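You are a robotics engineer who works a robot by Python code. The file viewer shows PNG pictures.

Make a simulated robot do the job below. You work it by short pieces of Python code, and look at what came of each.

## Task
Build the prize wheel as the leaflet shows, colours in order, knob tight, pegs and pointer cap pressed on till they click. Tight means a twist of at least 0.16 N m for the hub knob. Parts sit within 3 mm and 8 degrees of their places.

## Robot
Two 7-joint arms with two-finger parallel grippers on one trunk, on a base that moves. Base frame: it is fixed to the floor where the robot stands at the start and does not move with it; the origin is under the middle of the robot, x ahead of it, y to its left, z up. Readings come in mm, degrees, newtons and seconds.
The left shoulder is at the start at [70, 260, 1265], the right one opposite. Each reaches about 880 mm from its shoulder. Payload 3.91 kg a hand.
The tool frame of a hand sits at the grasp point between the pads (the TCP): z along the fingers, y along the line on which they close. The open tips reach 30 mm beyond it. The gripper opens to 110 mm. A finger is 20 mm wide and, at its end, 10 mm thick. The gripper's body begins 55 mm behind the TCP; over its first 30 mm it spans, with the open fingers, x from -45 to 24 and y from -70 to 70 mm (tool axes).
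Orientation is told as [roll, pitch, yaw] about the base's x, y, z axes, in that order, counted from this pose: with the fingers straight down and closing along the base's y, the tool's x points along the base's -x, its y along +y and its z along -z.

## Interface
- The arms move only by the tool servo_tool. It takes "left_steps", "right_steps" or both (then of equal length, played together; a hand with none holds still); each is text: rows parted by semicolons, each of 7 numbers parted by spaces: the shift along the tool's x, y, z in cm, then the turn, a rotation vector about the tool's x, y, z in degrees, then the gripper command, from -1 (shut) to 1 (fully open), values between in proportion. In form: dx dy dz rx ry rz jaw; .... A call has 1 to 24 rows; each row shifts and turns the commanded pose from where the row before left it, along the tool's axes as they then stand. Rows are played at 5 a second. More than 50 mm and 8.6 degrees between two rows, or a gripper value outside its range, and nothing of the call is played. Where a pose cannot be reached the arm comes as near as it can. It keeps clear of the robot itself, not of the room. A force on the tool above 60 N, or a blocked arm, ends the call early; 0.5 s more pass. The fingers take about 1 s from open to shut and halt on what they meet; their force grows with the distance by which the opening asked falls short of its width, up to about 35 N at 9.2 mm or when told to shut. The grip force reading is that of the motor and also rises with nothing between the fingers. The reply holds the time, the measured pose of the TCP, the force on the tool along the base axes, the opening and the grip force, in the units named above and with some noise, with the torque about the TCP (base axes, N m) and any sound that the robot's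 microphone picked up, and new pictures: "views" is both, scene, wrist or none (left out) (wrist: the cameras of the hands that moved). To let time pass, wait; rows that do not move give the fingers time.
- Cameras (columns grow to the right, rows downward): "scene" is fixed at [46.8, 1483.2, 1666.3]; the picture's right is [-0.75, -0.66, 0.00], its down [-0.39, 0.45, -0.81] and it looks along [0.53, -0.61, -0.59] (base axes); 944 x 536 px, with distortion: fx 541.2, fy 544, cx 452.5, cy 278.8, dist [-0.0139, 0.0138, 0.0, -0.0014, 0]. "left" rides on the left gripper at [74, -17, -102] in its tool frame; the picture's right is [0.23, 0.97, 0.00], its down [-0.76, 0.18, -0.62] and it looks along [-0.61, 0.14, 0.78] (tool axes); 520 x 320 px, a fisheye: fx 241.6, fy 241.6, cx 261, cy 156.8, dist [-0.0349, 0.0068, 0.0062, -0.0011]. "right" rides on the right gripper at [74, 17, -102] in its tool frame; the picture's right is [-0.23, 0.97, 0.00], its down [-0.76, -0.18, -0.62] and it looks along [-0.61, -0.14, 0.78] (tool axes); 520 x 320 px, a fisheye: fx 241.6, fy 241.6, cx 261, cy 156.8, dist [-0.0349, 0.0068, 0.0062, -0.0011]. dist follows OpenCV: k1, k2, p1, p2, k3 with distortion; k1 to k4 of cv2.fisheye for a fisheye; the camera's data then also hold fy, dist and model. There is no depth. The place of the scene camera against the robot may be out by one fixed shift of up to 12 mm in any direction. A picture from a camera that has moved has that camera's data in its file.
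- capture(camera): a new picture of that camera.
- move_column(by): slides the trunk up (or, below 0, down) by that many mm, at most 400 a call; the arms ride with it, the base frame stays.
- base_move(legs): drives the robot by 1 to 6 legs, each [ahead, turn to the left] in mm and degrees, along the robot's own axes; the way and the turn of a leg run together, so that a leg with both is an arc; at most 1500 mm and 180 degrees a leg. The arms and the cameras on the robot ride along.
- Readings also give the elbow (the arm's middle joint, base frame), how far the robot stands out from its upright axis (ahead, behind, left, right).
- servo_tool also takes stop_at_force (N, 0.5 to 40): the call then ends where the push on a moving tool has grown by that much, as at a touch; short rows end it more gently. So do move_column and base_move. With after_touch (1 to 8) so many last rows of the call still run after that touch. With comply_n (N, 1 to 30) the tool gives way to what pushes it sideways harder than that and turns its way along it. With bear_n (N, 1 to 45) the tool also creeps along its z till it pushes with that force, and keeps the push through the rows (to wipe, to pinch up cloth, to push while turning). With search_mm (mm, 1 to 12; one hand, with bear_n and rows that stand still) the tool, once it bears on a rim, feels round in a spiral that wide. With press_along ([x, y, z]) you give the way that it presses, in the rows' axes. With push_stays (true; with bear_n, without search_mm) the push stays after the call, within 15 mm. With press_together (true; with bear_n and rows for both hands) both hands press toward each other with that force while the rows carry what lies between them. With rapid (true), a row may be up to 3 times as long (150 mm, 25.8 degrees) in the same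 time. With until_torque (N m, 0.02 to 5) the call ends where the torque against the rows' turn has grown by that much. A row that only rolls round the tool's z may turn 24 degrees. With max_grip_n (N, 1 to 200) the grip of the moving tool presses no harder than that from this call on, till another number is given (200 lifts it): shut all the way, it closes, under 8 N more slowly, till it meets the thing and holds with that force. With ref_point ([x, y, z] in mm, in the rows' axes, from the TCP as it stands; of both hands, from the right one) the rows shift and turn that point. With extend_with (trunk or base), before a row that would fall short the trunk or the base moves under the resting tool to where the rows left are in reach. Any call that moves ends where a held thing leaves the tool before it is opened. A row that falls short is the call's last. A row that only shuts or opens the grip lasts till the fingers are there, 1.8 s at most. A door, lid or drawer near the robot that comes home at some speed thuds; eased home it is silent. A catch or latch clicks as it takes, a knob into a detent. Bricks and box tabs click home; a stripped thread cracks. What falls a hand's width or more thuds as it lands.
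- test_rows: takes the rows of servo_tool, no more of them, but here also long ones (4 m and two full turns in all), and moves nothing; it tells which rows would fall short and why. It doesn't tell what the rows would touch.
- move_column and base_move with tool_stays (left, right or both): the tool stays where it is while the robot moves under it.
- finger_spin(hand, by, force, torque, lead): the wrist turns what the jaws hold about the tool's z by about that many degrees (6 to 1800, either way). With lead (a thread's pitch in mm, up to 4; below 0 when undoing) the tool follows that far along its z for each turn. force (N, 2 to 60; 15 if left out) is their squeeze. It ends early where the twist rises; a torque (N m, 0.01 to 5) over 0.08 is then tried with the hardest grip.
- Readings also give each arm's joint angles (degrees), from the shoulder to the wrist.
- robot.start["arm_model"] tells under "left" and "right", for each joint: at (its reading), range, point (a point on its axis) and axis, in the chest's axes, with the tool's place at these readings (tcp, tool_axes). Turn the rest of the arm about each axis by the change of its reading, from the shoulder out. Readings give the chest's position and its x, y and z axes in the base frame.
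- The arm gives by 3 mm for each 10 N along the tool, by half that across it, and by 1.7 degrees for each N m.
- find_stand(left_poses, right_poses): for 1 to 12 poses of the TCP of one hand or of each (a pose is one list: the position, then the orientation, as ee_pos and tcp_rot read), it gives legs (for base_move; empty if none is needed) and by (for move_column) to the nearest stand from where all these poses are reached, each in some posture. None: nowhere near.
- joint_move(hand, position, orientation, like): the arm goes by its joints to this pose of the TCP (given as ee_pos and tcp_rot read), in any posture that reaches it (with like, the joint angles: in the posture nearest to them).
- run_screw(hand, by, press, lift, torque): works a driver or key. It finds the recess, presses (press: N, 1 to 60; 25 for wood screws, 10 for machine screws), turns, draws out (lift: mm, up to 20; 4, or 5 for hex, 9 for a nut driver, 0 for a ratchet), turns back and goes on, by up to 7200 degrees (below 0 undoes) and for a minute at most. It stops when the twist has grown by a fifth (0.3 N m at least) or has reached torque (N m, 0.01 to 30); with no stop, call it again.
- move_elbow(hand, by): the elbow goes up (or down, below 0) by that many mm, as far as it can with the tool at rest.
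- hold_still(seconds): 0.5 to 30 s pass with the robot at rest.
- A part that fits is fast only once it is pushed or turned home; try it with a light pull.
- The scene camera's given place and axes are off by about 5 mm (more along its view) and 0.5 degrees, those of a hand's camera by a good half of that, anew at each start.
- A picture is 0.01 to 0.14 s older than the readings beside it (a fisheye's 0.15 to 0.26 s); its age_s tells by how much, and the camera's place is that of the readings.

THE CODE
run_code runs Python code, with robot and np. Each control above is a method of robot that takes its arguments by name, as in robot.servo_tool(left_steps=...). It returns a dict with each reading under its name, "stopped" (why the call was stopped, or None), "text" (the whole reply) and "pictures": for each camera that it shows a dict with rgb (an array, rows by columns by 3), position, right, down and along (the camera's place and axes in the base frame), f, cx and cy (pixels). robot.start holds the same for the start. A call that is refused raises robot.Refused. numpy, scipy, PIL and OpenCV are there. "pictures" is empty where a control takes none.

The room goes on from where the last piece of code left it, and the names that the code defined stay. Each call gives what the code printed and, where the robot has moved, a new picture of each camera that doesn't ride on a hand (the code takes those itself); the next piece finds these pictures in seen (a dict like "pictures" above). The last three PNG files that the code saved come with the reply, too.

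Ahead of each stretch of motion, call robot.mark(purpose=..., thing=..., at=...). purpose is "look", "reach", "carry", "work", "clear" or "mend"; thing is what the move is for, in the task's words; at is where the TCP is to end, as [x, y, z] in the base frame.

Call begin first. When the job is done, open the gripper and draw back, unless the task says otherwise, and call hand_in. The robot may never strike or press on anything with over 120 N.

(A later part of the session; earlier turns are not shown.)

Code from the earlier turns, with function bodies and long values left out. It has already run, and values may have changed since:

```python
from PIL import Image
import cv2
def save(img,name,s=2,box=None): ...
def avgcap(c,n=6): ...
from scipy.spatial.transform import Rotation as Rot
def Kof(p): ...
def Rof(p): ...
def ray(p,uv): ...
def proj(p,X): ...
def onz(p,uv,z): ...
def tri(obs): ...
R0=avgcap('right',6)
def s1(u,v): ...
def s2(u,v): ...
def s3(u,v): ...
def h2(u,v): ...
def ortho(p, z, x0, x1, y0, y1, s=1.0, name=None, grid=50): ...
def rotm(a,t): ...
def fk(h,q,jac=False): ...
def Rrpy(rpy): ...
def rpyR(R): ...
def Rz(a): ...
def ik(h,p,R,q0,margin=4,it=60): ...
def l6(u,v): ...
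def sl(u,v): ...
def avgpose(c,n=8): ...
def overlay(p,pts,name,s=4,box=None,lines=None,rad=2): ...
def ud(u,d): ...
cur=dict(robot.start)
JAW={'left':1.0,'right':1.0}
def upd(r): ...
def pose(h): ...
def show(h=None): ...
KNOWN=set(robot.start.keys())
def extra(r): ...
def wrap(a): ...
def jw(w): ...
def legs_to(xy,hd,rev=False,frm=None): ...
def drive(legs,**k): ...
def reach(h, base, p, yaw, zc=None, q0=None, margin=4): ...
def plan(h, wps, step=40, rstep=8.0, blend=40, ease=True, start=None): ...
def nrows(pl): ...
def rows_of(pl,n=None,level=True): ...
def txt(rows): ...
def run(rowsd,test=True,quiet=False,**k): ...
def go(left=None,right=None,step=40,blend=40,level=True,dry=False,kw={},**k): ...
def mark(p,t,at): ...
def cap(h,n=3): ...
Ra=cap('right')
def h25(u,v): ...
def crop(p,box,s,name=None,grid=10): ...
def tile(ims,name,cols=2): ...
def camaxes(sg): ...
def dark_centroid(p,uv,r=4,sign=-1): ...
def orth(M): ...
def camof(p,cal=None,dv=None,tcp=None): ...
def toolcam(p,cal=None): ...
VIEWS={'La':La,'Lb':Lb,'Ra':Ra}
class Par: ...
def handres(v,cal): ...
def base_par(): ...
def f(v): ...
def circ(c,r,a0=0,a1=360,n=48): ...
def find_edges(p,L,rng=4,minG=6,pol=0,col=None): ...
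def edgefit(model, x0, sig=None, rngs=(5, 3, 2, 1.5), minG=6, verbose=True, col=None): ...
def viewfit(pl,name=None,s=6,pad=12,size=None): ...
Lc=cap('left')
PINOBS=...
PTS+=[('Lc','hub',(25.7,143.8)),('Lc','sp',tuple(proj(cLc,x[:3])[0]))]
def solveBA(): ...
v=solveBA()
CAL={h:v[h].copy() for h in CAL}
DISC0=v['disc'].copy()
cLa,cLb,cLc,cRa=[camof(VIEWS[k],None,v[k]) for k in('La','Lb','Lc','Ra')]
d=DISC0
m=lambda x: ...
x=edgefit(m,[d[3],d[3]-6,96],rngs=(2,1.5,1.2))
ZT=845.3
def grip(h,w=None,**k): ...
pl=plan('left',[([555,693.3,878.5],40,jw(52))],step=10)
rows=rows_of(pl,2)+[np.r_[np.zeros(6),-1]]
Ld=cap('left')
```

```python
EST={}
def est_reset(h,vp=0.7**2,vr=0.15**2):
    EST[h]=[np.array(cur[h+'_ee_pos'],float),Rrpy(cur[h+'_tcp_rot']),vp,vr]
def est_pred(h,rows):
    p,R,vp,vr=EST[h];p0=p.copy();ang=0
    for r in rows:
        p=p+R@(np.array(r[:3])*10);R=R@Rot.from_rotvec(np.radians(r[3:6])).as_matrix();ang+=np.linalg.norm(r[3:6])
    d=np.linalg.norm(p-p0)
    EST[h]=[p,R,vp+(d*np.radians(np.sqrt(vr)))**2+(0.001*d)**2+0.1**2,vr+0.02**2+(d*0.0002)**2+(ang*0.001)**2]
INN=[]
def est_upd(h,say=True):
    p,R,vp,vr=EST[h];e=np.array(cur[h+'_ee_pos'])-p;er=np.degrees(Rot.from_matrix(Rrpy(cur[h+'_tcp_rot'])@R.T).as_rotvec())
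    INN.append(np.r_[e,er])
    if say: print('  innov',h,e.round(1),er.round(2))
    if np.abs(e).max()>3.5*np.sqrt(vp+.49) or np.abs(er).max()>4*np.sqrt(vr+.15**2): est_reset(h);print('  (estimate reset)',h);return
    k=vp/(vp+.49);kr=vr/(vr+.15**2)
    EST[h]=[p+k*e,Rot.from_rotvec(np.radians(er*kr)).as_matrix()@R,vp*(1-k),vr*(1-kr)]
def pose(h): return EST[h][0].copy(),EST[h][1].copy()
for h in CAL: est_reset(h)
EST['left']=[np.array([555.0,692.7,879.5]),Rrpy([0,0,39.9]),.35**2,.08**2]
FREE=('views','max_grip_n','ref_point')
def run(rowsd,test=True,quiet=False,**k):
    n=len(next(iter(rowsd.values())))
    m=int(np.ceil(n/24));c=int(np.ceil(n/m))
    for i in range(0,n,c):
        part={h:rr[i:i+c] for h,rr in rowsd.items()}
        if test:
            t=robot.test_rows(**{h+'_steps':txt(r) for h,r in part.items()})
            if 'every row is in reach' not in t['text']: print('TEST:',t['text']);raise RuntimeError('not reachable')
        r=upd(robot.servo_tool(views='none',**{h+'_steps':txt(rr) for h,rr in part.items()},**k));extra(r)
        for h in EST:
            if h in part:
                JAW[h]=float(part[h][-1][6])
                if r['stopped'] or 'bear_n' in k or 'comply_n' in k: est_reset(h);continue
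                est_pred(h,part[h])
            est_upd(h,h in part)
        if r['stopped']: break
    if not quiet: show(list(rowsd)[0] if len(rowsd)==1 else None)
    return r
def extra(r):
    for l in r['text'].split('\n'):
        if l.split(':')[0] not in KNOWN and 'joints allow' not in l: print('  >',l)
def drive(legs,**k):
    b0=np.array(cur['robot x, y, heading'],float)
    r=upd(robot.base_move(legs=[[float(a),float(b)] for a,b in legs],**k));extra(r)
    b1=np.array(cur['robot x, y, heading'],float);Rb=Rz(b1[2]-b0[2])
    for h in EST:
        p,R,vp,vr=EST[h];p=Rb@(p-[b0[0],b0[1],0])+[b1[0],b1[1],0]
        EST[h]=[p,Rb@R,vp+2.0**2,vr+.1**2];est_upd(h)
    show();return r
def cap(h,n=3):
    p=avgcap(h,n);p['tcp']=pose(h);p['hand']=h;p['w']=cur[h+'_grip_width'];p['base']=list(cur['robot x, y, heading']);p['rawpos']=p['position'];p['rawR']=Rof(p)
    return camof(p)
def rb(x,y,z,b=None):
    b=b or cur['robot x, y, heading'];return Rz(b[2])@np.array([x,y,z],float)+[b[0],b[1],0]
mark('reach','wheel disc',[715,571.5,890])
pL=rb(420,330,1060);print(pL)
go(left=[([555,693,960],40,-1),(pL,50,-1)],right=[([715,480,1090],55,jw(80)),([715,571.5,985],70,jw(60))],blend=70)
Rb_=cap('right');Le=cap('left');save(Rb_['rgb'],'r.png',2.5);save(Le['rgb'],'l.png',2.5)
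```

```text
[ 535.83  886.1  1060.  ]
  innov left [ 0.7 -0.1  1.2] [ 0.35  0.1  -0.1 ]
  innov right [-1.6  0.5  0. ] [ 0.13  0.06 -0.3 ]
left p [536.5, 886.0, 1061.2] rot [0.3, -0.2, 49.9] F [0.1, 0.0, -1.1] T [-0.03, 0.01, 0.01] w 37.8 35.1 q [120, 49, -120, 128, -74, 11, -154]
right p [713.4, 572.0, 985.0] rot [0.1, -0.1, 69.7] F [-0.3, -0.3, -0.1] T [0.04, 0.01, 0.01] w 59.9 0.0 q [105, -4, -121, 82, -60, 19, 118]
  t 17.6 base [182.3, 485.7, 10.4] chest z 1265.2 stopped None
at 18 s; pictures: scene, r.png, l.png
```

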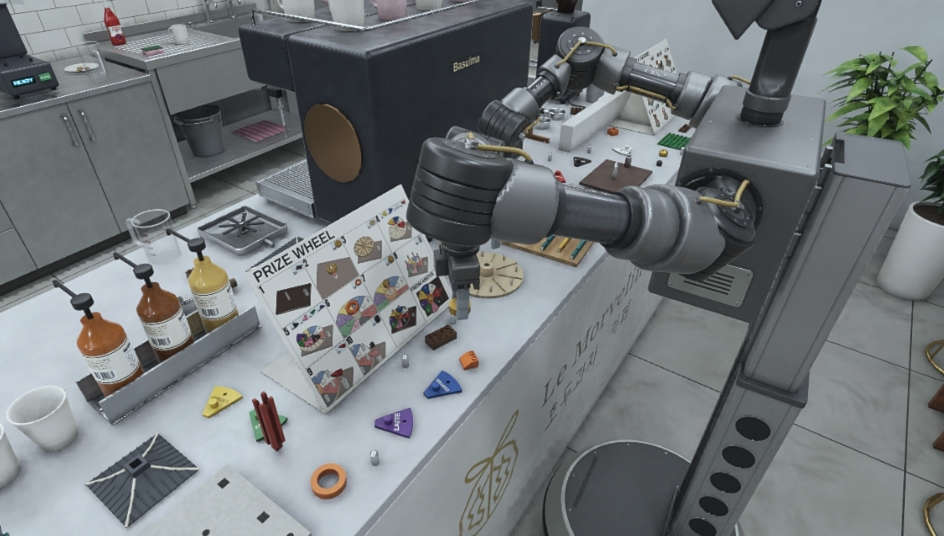

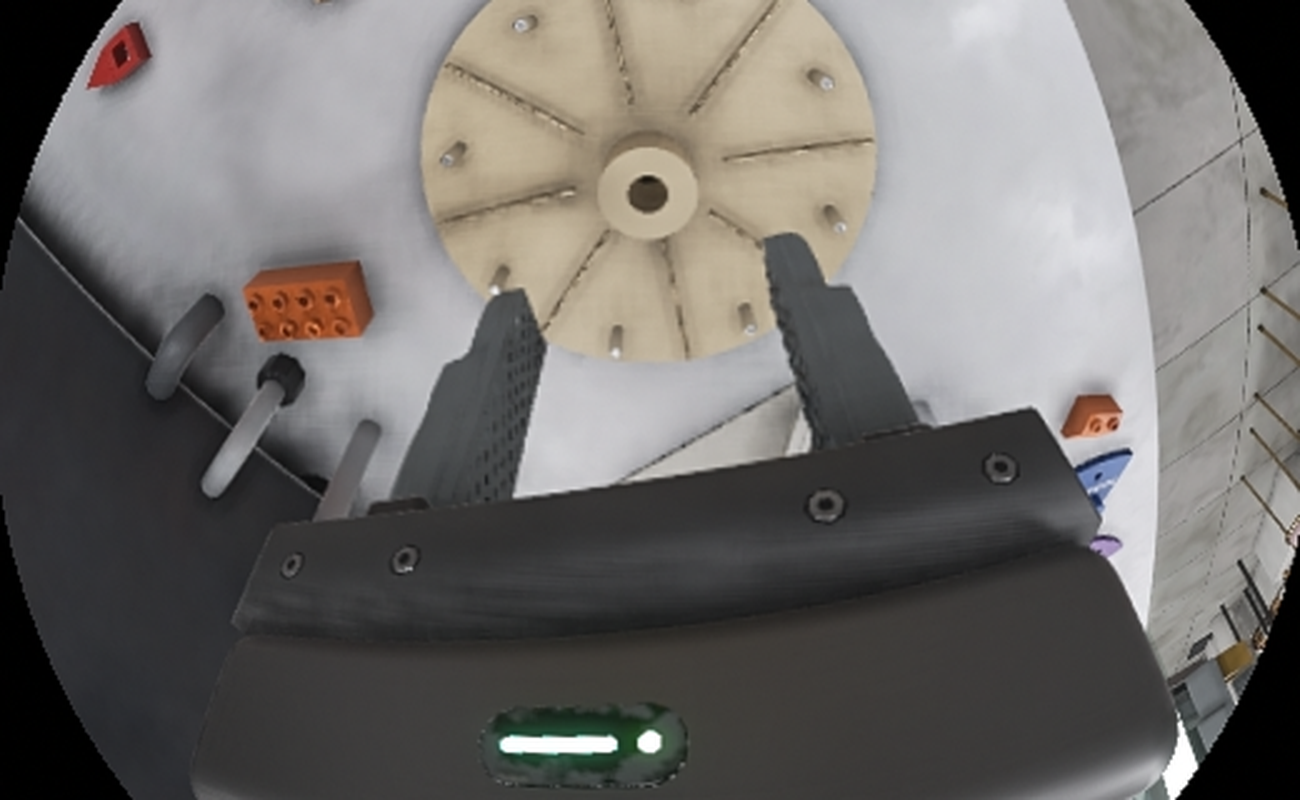

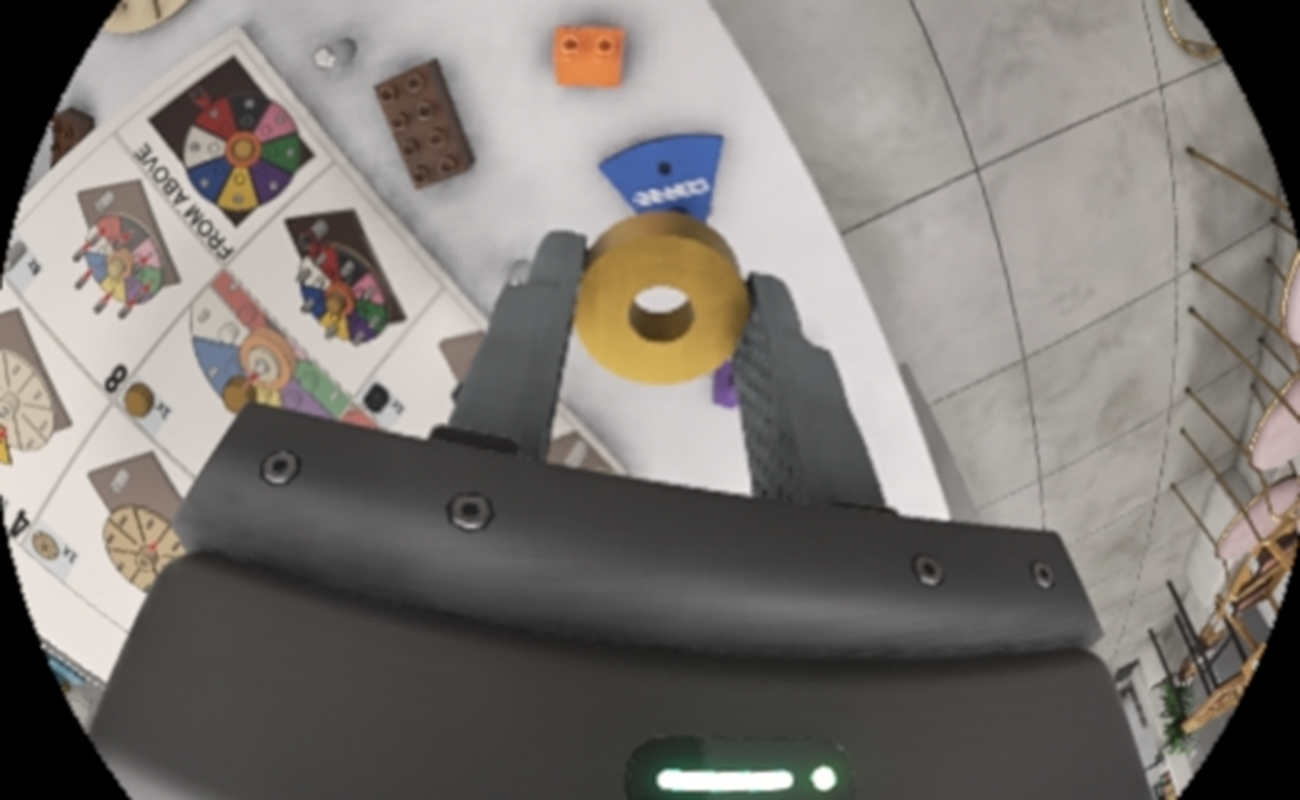

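```python
def planeview(p,O,ex,ey,w,h,s,name):
    W,H=int(w*s),int(h*s);uu,vv=np.meshgrid(np.arange(W),np.arange(H))
    X=O+np.outer((uu.ravel()+.5)/s,ex)+np.outer((vv.ravel()+.5)/s,ey);uv=proj(p,X)
    Image.fromarray(cv2.remap(p['rgb'],uv[:,0].reshape(H,W).astype(np.float32),uv[:,1].reshape(H,W).astype(np.float32),cv2.INTER_LANCZOS4)).save(name)
Le=cap('left',10)
ex=np.array([713-672,711-1130,0.]);ex/=np.linalg.norm(ex);ey=np.array([670-820,1130-1144,850-1116.]);ey-=ex*(ey@ex);ey/=np.linalg.norm(ey)
planeview(Le,np.array([820,1144,1116.])+ex*190+ey*20,ex,ey,245,300,4.5,'leaf.png')
def disc_curves(p,x,z0=None,rim=(0,360)):
    return [(p,circ([x[0],x[1],x[2]],x[3],*rim,n=90)),(p,circ([x[0],x[1],x[2]+26],x[4],0,360)),(p,circ([x[0],x[1],x[2]+26],x[5]))]
m=lambda x:disc_curves(Rb_,x)
x=edgefit(m,[715,571.5,853.3,95,17,7],sig=[50,50,1,1,5,5]);viewfit(m(x),'a.png',size=1000)
```

```text
fit [714.77 571.76 853.55  95.18  18.25   7.3 ] n 137 med|res| 0.10 px
at 18 s; pictures: leaf.png, a.png
```

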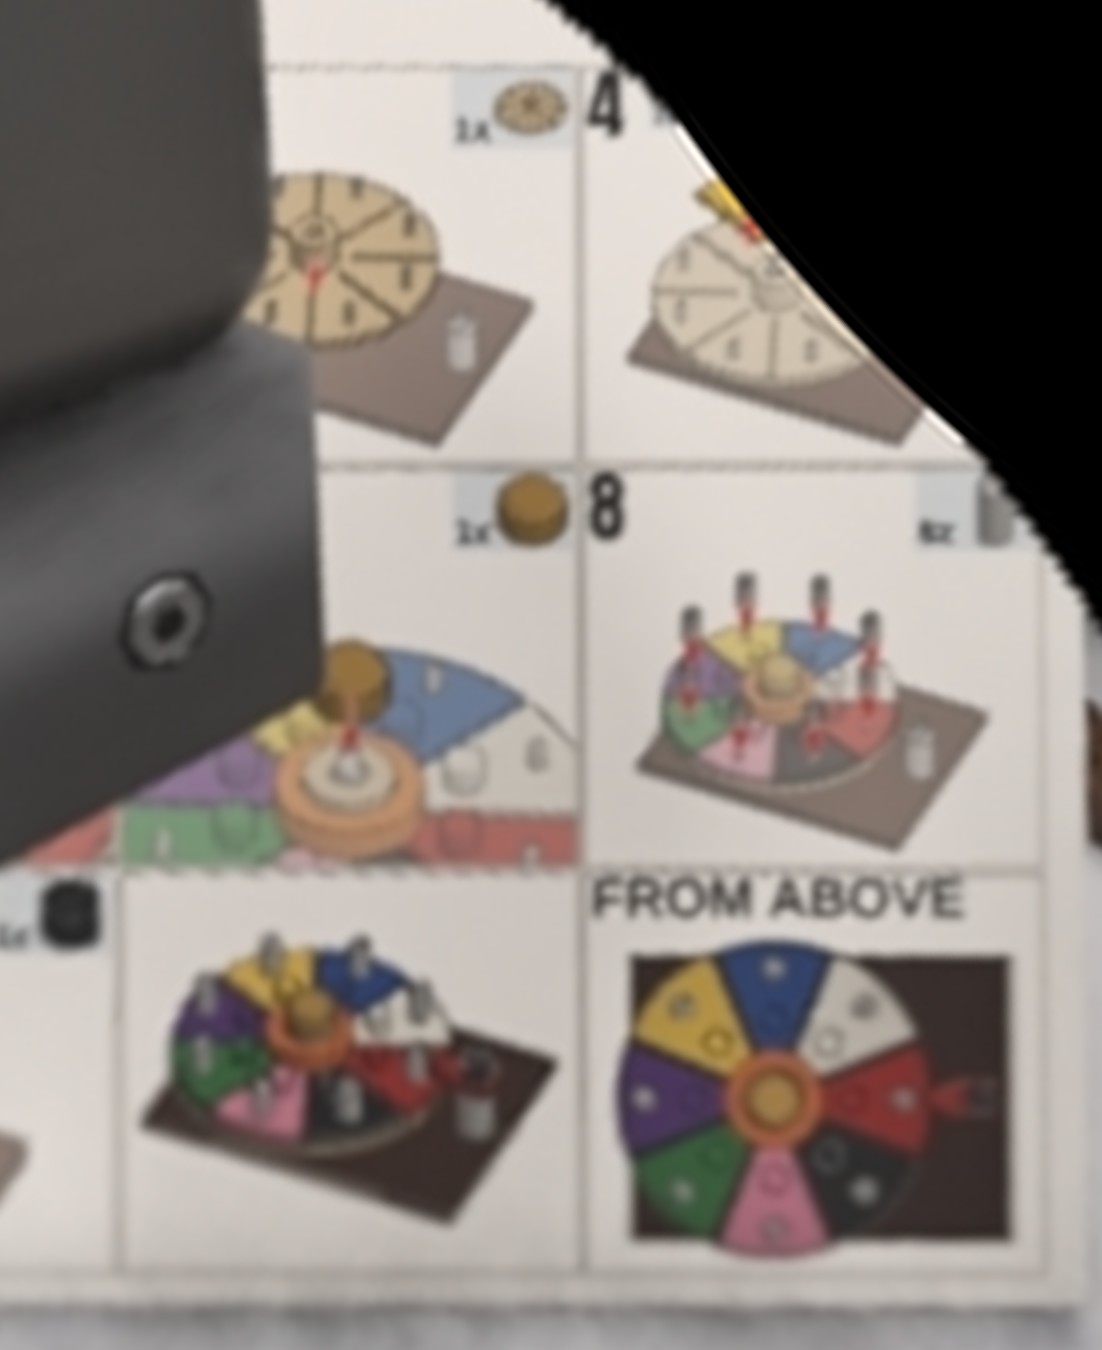

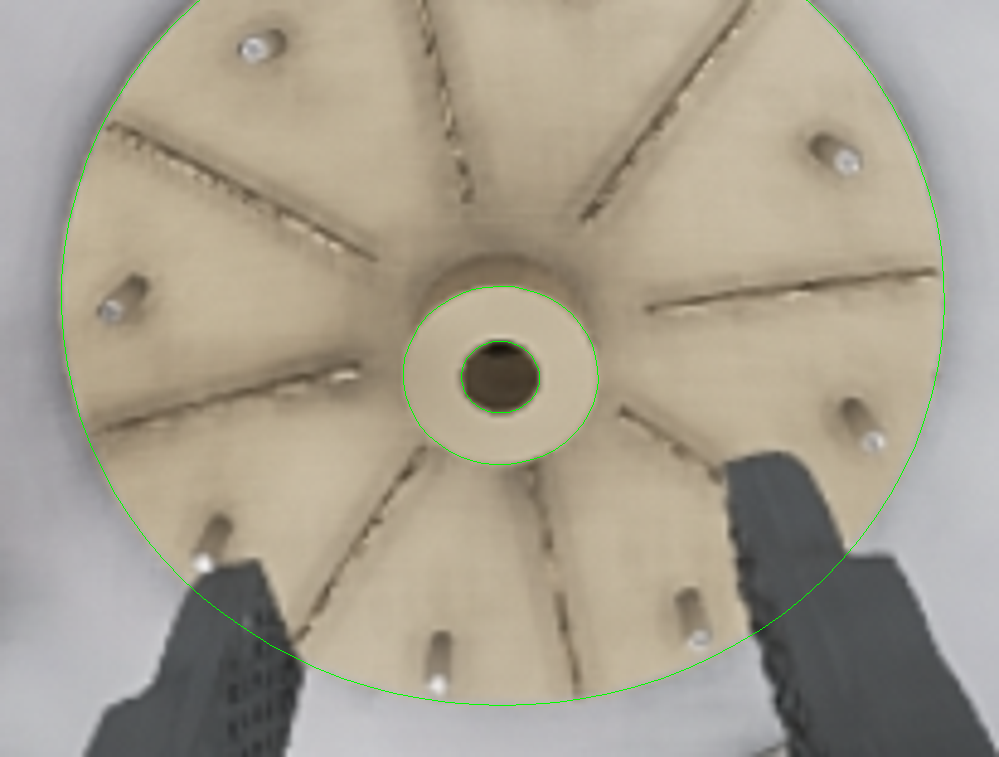

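```python
mark('reach','wheel disc',[714.8,571.7,890])
rows=rows_of(plan('right',[([714.8,571.7,890],70,jw(52))],step=28))+[np.r_[np.zeros(6),-1]]
run({'right':rows})
Rc=cap('right');save(Rc['rgb'],'r.png',2.5)
```

```text
innov right [-0.6  1.7  2.7] [ 0.06 -0.13  0.3 ]
right p [714.2, 573.4, 892.7] rot [-0.1, -0.1, 70.3] F [-2.4, 0.3, 6.5] T [-0.01, 0.01, 0.02] w 35.3 34.9 q [95, -6, -126, 75, -55, 13, 114]
  t 19.6 base [182.3, 485.7, 10.4] chest z 1267.8 stopped None
at 20 s; pictures: scene, r.png
```

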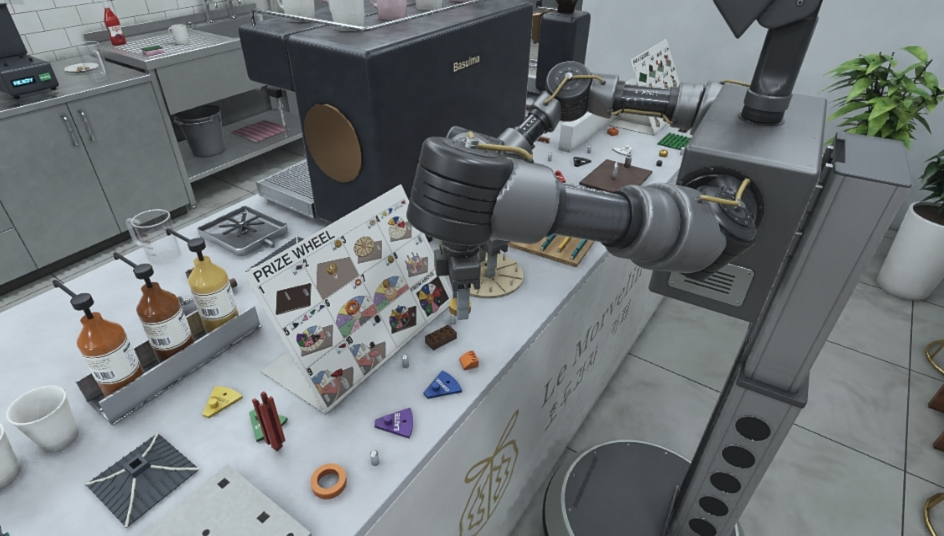

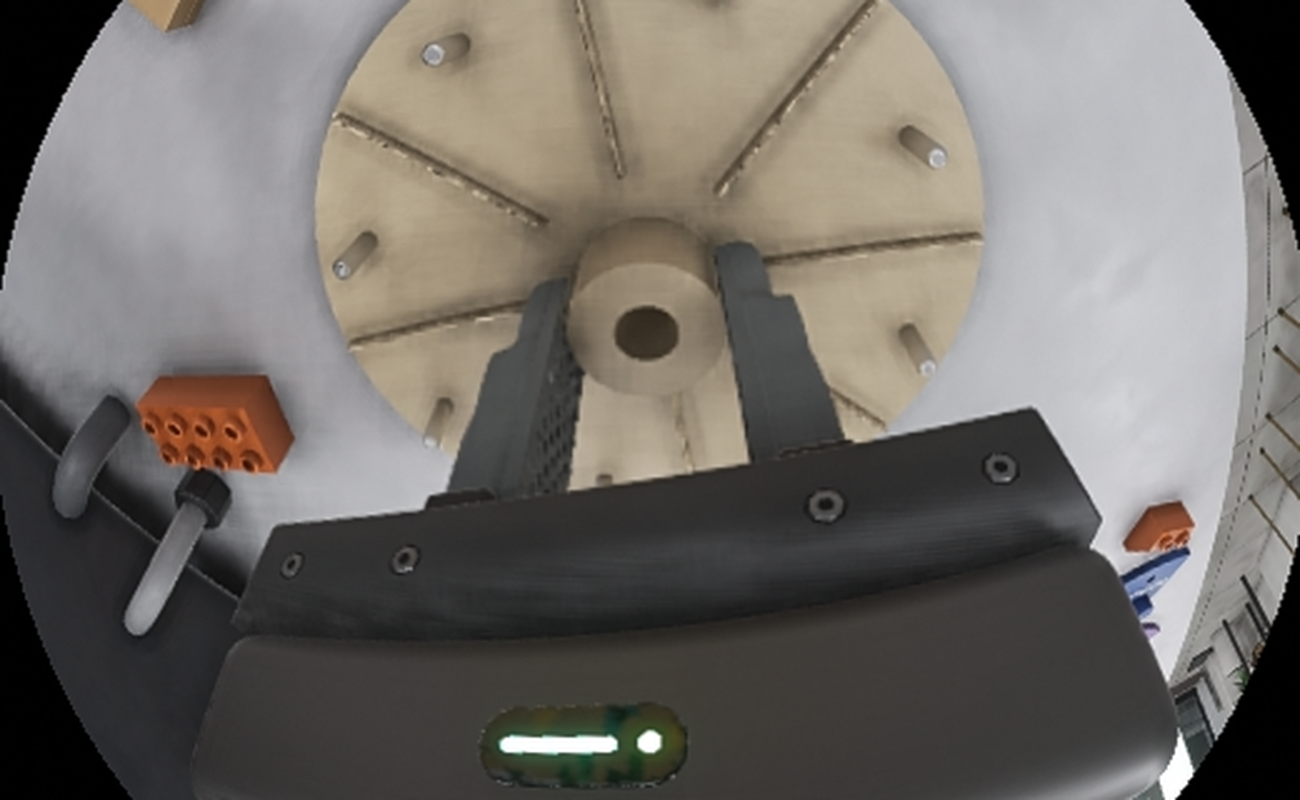

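```python
AX=np.array([720,-134.,853.3])
mark('carry','wheel disc and spacer',[720,-134,990])
pR=rb(470,-270,1070);print(pR)
go(right=[([712,571,1010],70,-1),([680,500,1070],70,-1),(pR,85,-1)],blend=70)
Rd=cap('right')
B=[*ud(20,-335),-18]
print(legs_to(B[:2],B[2]),reach('left',B,[720,-134,890],20),reach('right',B,[720,-134,910],28))
m=lambda x:disc_curves(toolcam(Rd),[x[0],x[1],x[2]],) if 0 else [(tc,circ([x[0],x[1],x[2]],95.1,-80,80,n=90)),(tc,circ([x[0],x[1],x[2]-26],7.3))]
tc=toolcam(Rd)
x=edgefit(m,[0,0,38]);viewfit(m(x),'a.png',size=900)
```

```text
[ 693.32  304.98 1070.  ]
  innov right [ 1.3  1.  -1.4] [-0.01 -0.1  -0.1 ]
right p [694.6, 306.0, 1068.6] rot [-0.1, 0.0, 84.9] F [0.3, 0.6, -3.4] T [0.03, -0.03, -0.01] w 35.3 34.7 q [122, 36, -126, 118, -64, 15, 93]
  t 22.5 base [182.3, 485.7, 10.4] chest z 1264.7 stopped None
[[0, np.float64(-95.5)], [447, 0], [0, np.float64(67.1)]] (True, 533, [529.0, -11.0, -375.0], 'j7=-153', [88, -6, -113, 71, -68, 5, -191]) (True, 522, [529.0, -11.0, -355.0], 'j7=126', [93, -3, -116, 78, -65, 8, 172])
fit [ 0.39 -0.33 36.87] n 89 med|res| 0.14 px
at 23 s; pictures: scene, a.png
```

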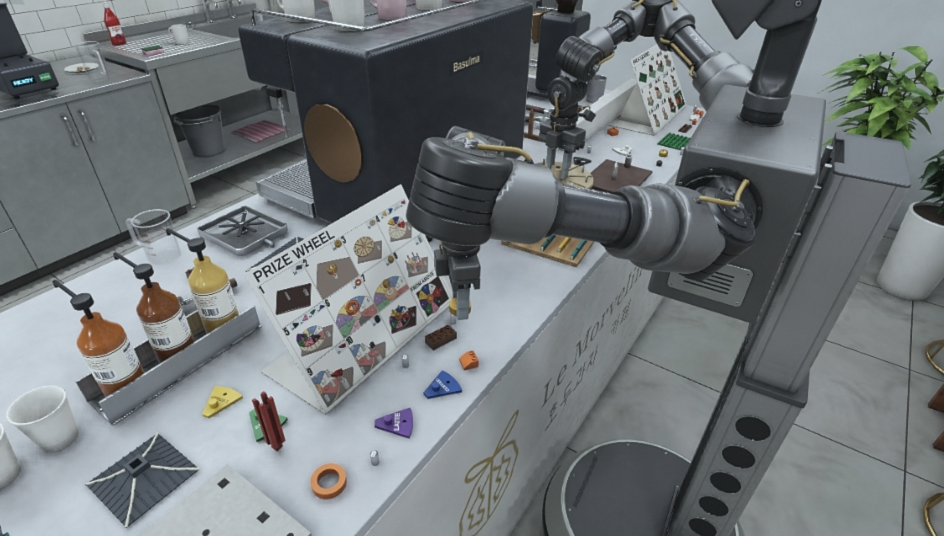

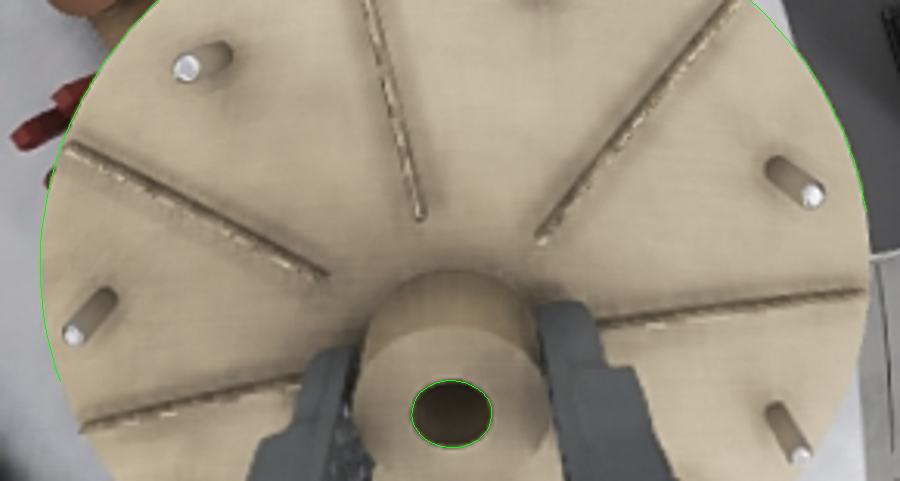

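```python
mark('carry','spacer',[720,-134,888])
drive(legs_to(B[:2],B[2]))
Lf=cap('left');Re=cap('right')
save(Lf['rgb'],'l.png',2.5);save(Re['rgb'],'r.png',2.5)
```

```text
innov left [-2.  -1.2  0.6] [0.08 0.2  0.26]
  innov right [ 2.3 -2.7 -0.8] [0.02 0.03 0.74]
left p [721.4, 224.2, 1061.0] rot [0.3, 0.0, 22.7] F [0.5, -0.1, -1.1] T [-0.01, 0.02, 0.0] w 37.8 34.7 q [120, 49, -120, 128, -74, 11, -155]
right p [598.1, -365.7, 1068.4] rot [0.0, 0.0, 58.2] F [0.6, -0.1, -3.3] T [0.0, 0.0, -0.03] w 35.3 34.9 q [122, 36, -126, 118, -64, 16, 92]
  t 32.7 base [225.1, 33.1, -17.1] chest z 1266.0 stopped None
at 33 s; pictures: scene, l.png, r.png
```

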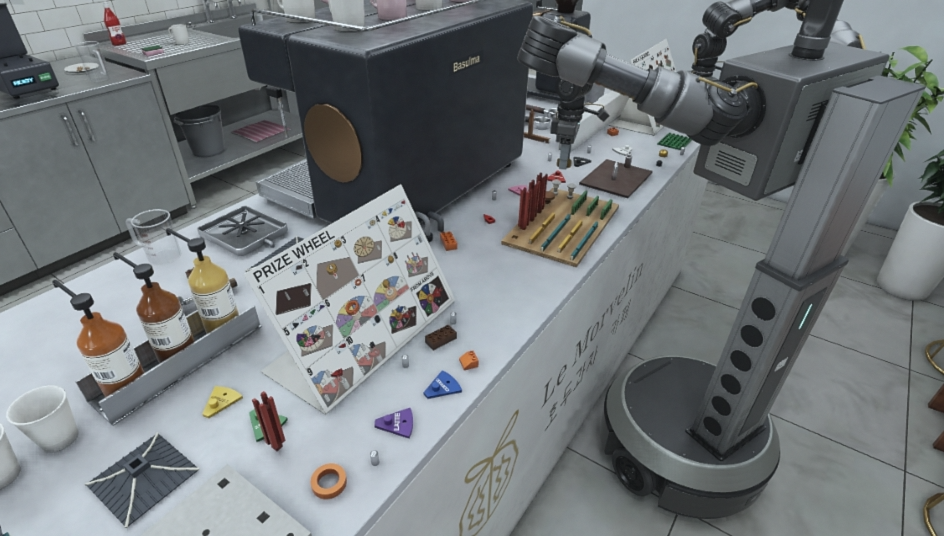

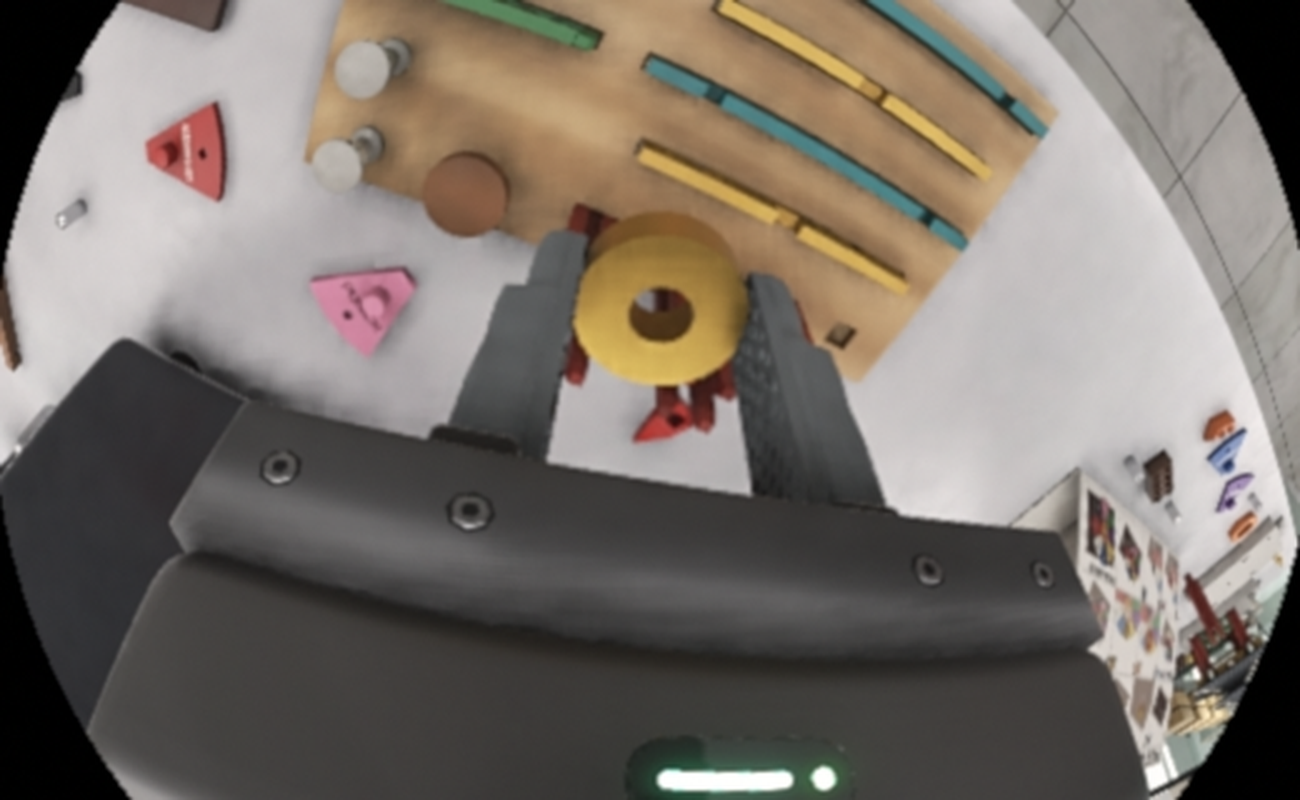

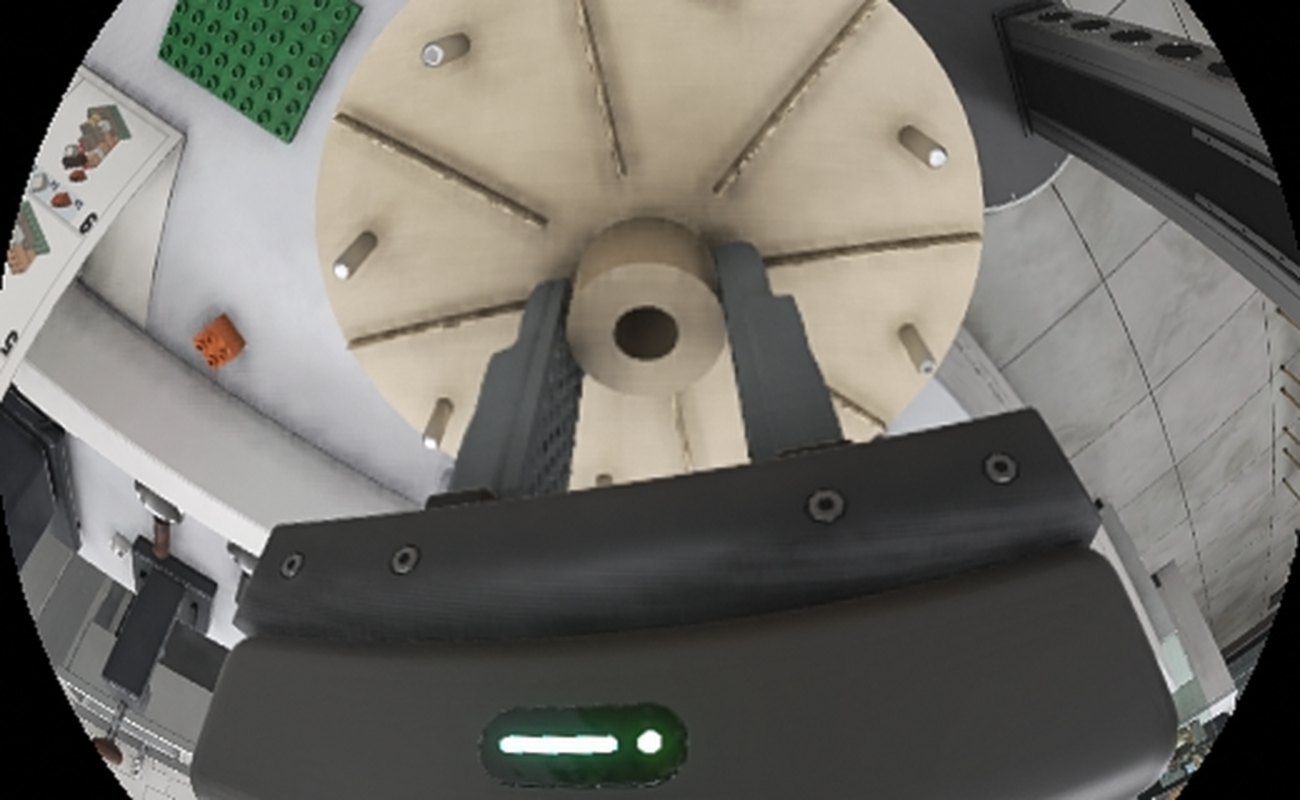

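```python
mark('carry','spacer',[720,-134,888])
go(left=[([722,40,1062],38,-1),([720,-134,1030],45,-1)],blend=70)
Lg=cap('left');save(Lg['rgb'],'l.png',2.5);crop(Lg,(170,0,340,120),8,'a.png')
```

```text
innov left [ 0.3  1.3 -2.2] [-0.14  0.    0.  ]
left p [720.3, -132.7, 1027.8] rot [-0.1, 0.1, 45.0] F [0.4, -0.2, -1.7] T [0.01, -0.01, -0.01] w 37.8 34.5 q [106, -5, -112, 82, -69, 19, -121]
  t 35.3 base [225.1, 33.1, -17.1] chest z 1264.0 stopped None
at 35 s; pictures: scene, l.png, a.png
```

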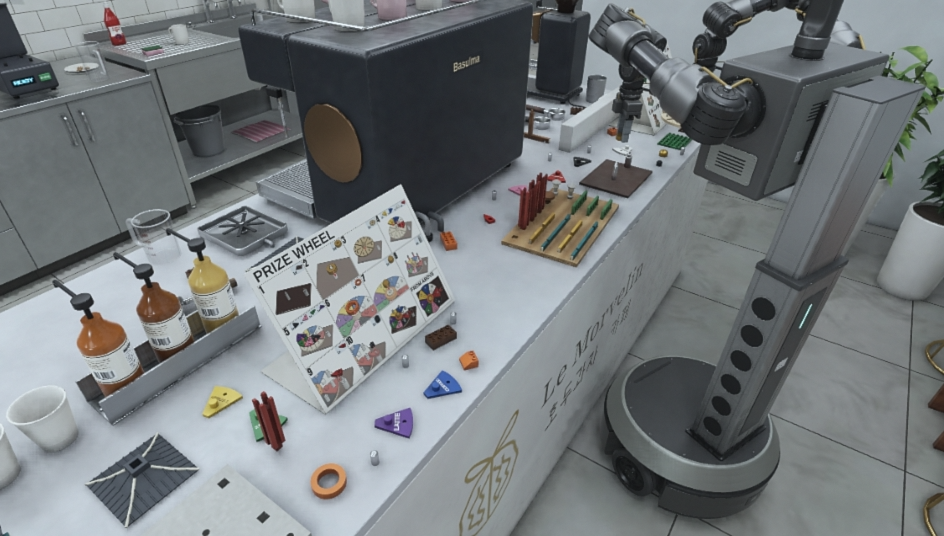

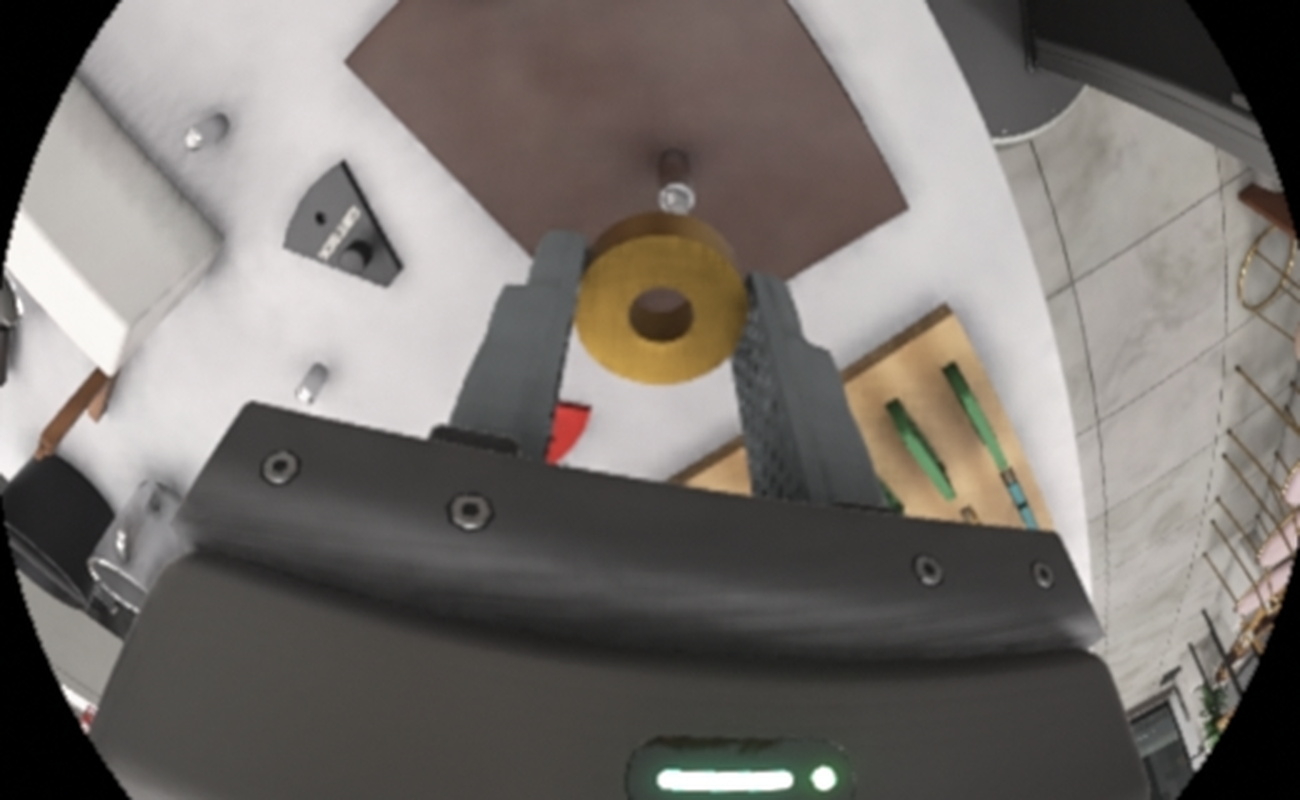

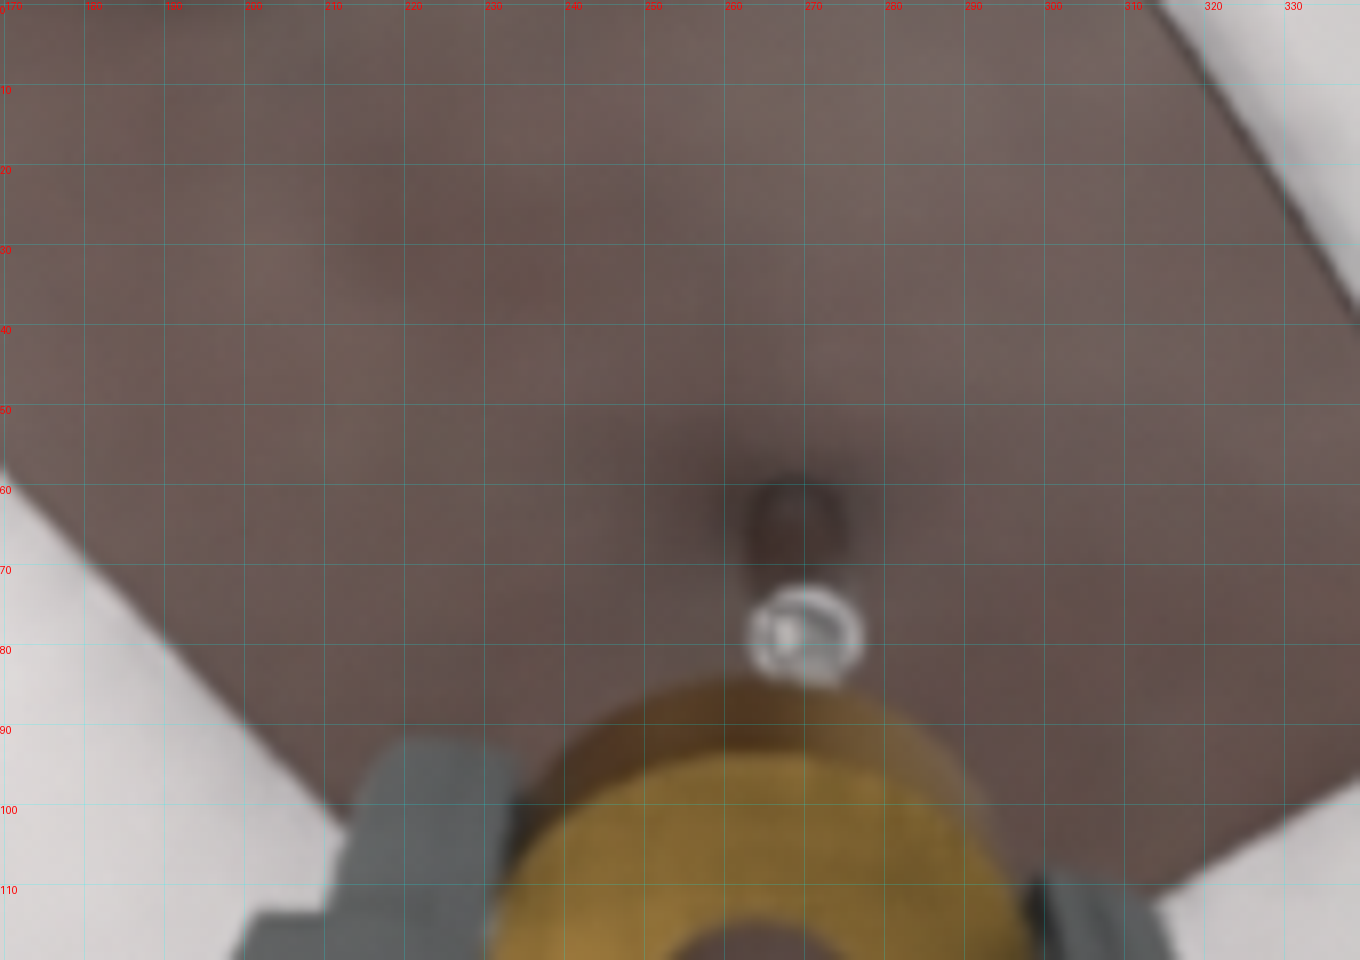

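```python
cRa=camof(Ra);cR0=camof(R0)
print('shoulder',tri([(Lg,(270.1,79.2)),(cRa,(68.3,72.3))]),'foot',tri([(Lg,(269,64.7)),(cRa,(83,63))]))
def seg(a,b,n=30,t0=0.03,t1=0.97): return np.array(a)+np.outer(np.linspace(t0,t1,n),np.array(b)-np.array(a))
def plate(x):
    c=np.array([x[0],x[1],x[3]]);R=Rz(x[2]);return [c+R@np.array([sx*x[4]/2,sy*x[5]/2,0]) for sx,sy in((-1,1),(1,1),(1,-1),(-1,-1))]
def m(x):
    q=plate(x);dz=np.array([0,0,ZT-x[3]])
    return [(Lg,seg(q[2],q[1],30,.02,.35)),(Lg,seg(q[2],q[3],20,.02,.2)),(Lg,seg(q[0],q[1],20,.02,.4)),(Lg,seg(q[0],q[3],20,.02,.5)),
            (cRa,seg(q[1],q[2])),(cRa,seg(q[2],q[3])),(cRa,seg(q[3],q[0])),(cRa,seg(q[0]+dz,q[1]+dz))]
x=edgefit(m,[722,-153,4.6,853,175,228],rngs=(6,3,2,1.5));viewfit(m(x),'a.png',size=700);PL=x
tc=toolcam(Lg)
m2=lambda x:[(tc,circ(x[:3],20,130,230)),(tc,circ(x[:3],20,-50,50)),(tc,circ(x[:3],7.25)),(tc,circ([x[0],x[1],x[2]+14],20,-50,50))]
x=edgefit(m2,[0,0,20]);viewfit(m2(x),'b.png',size=500);HS=x
print(onz(Lg,(269,64.7),PL[3]),onz(cRa,(83,63),PL[3]))
for z in (898,902,906): print(z,onz(Lg,(270.1,79.2),z),onz(cRa,(68.3,72.3),z))
for z in (915,920,925): print(z,onz(cRa,(63.3,75.3),z))
```

```text
shoulder (array([ 719.22, -121.53,  911.7 ]), [0.12320955976154274, 0.12320955976154094]) foot (array([ 718.82, -121.67,  865.08]), [0.00023076664977826378, 0.00023076664974987059])
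fit [ 721.74 -152.69    5.19  862.85  168.71  218.72] n 187 med|res| 0.07 px
fit [-0.95  0.17 18.15] n 156 med|res| 0.11 px
[[ 719.11 -121.05  862.85]] [[ 719.15 -123.72  862.85]]
898 [[ 721.55 -116.89  898.  ]] [[ 721.46 -135.93  898.  ]]
902 [[ 720.91 -118.24  902.  ]] [[ 720.77 -131.72  902.  ]]
906 [[ 720.26 -119.59  906.  ]] [[ 720.08 -127.51  906.  ]]
915 [[ 720.67 -133.75  915.  ]]
920 [[ 719.78 -128.24  920.  ]]
925 [[ 718.88 -122.73  925.  ]]
at 35 s; pictures: a.png, b.png
```

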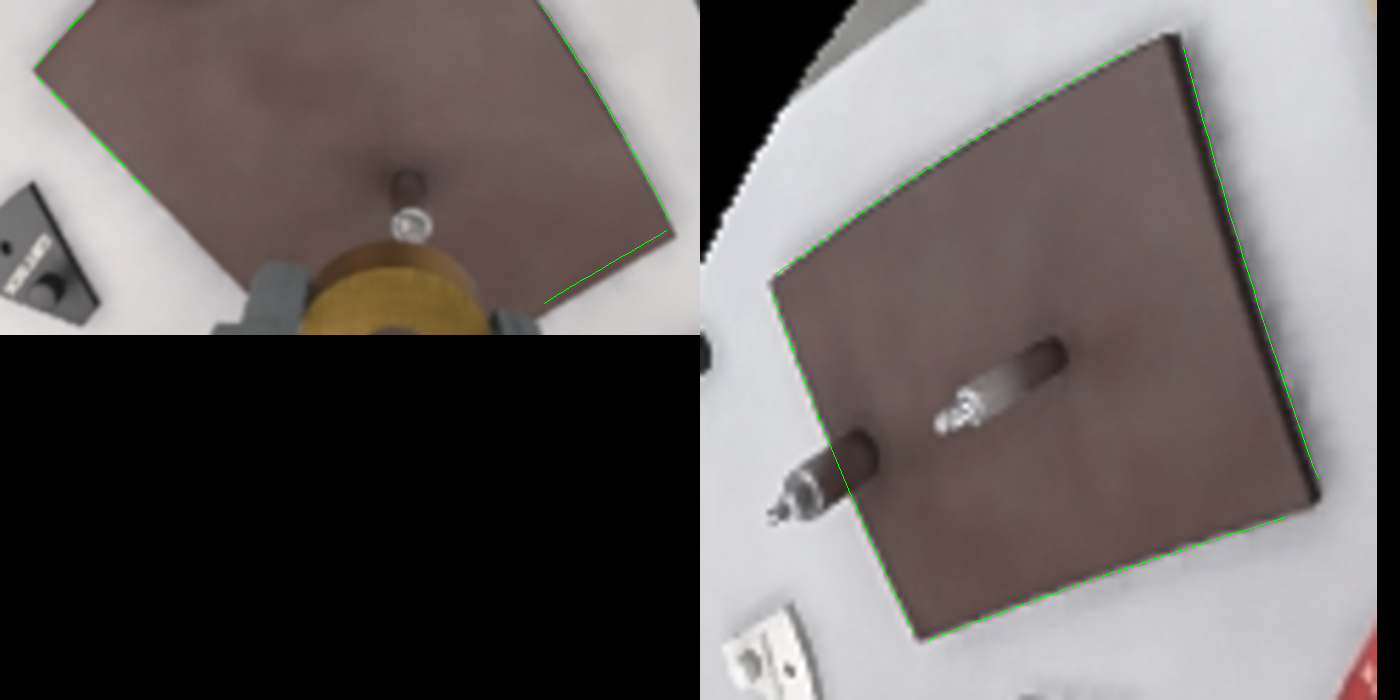

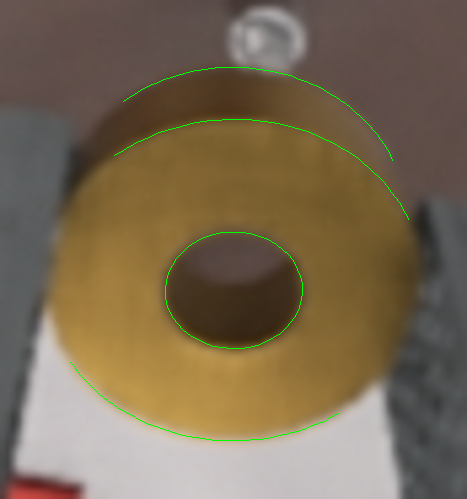

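```python
tile([crop(Lf,(15,30,105,100),8),crop(Lg,(105,135,245,195),5),crop(Ra,(105,95,175,180),7),crop(Lg,(65,35,170,125),6.5)],'a.png')
tile([crop(Lf,(115,95,175,150),10),crop(Ra,(195,110,295,165),7),crop(Ra,(20,100,110,160),8),crop(Lf,(30,0,110,40),8)],'b.png')
for p in (Lf,Lg,Re): print(p['rawpos']-p['position'])
```

```text
[-4.58 -0.2   3.98]
[-3.17 -1.93  3.71]
[ 0.45 -1.39  0.26]
at 35 s; pictures: a.png, b.png
```

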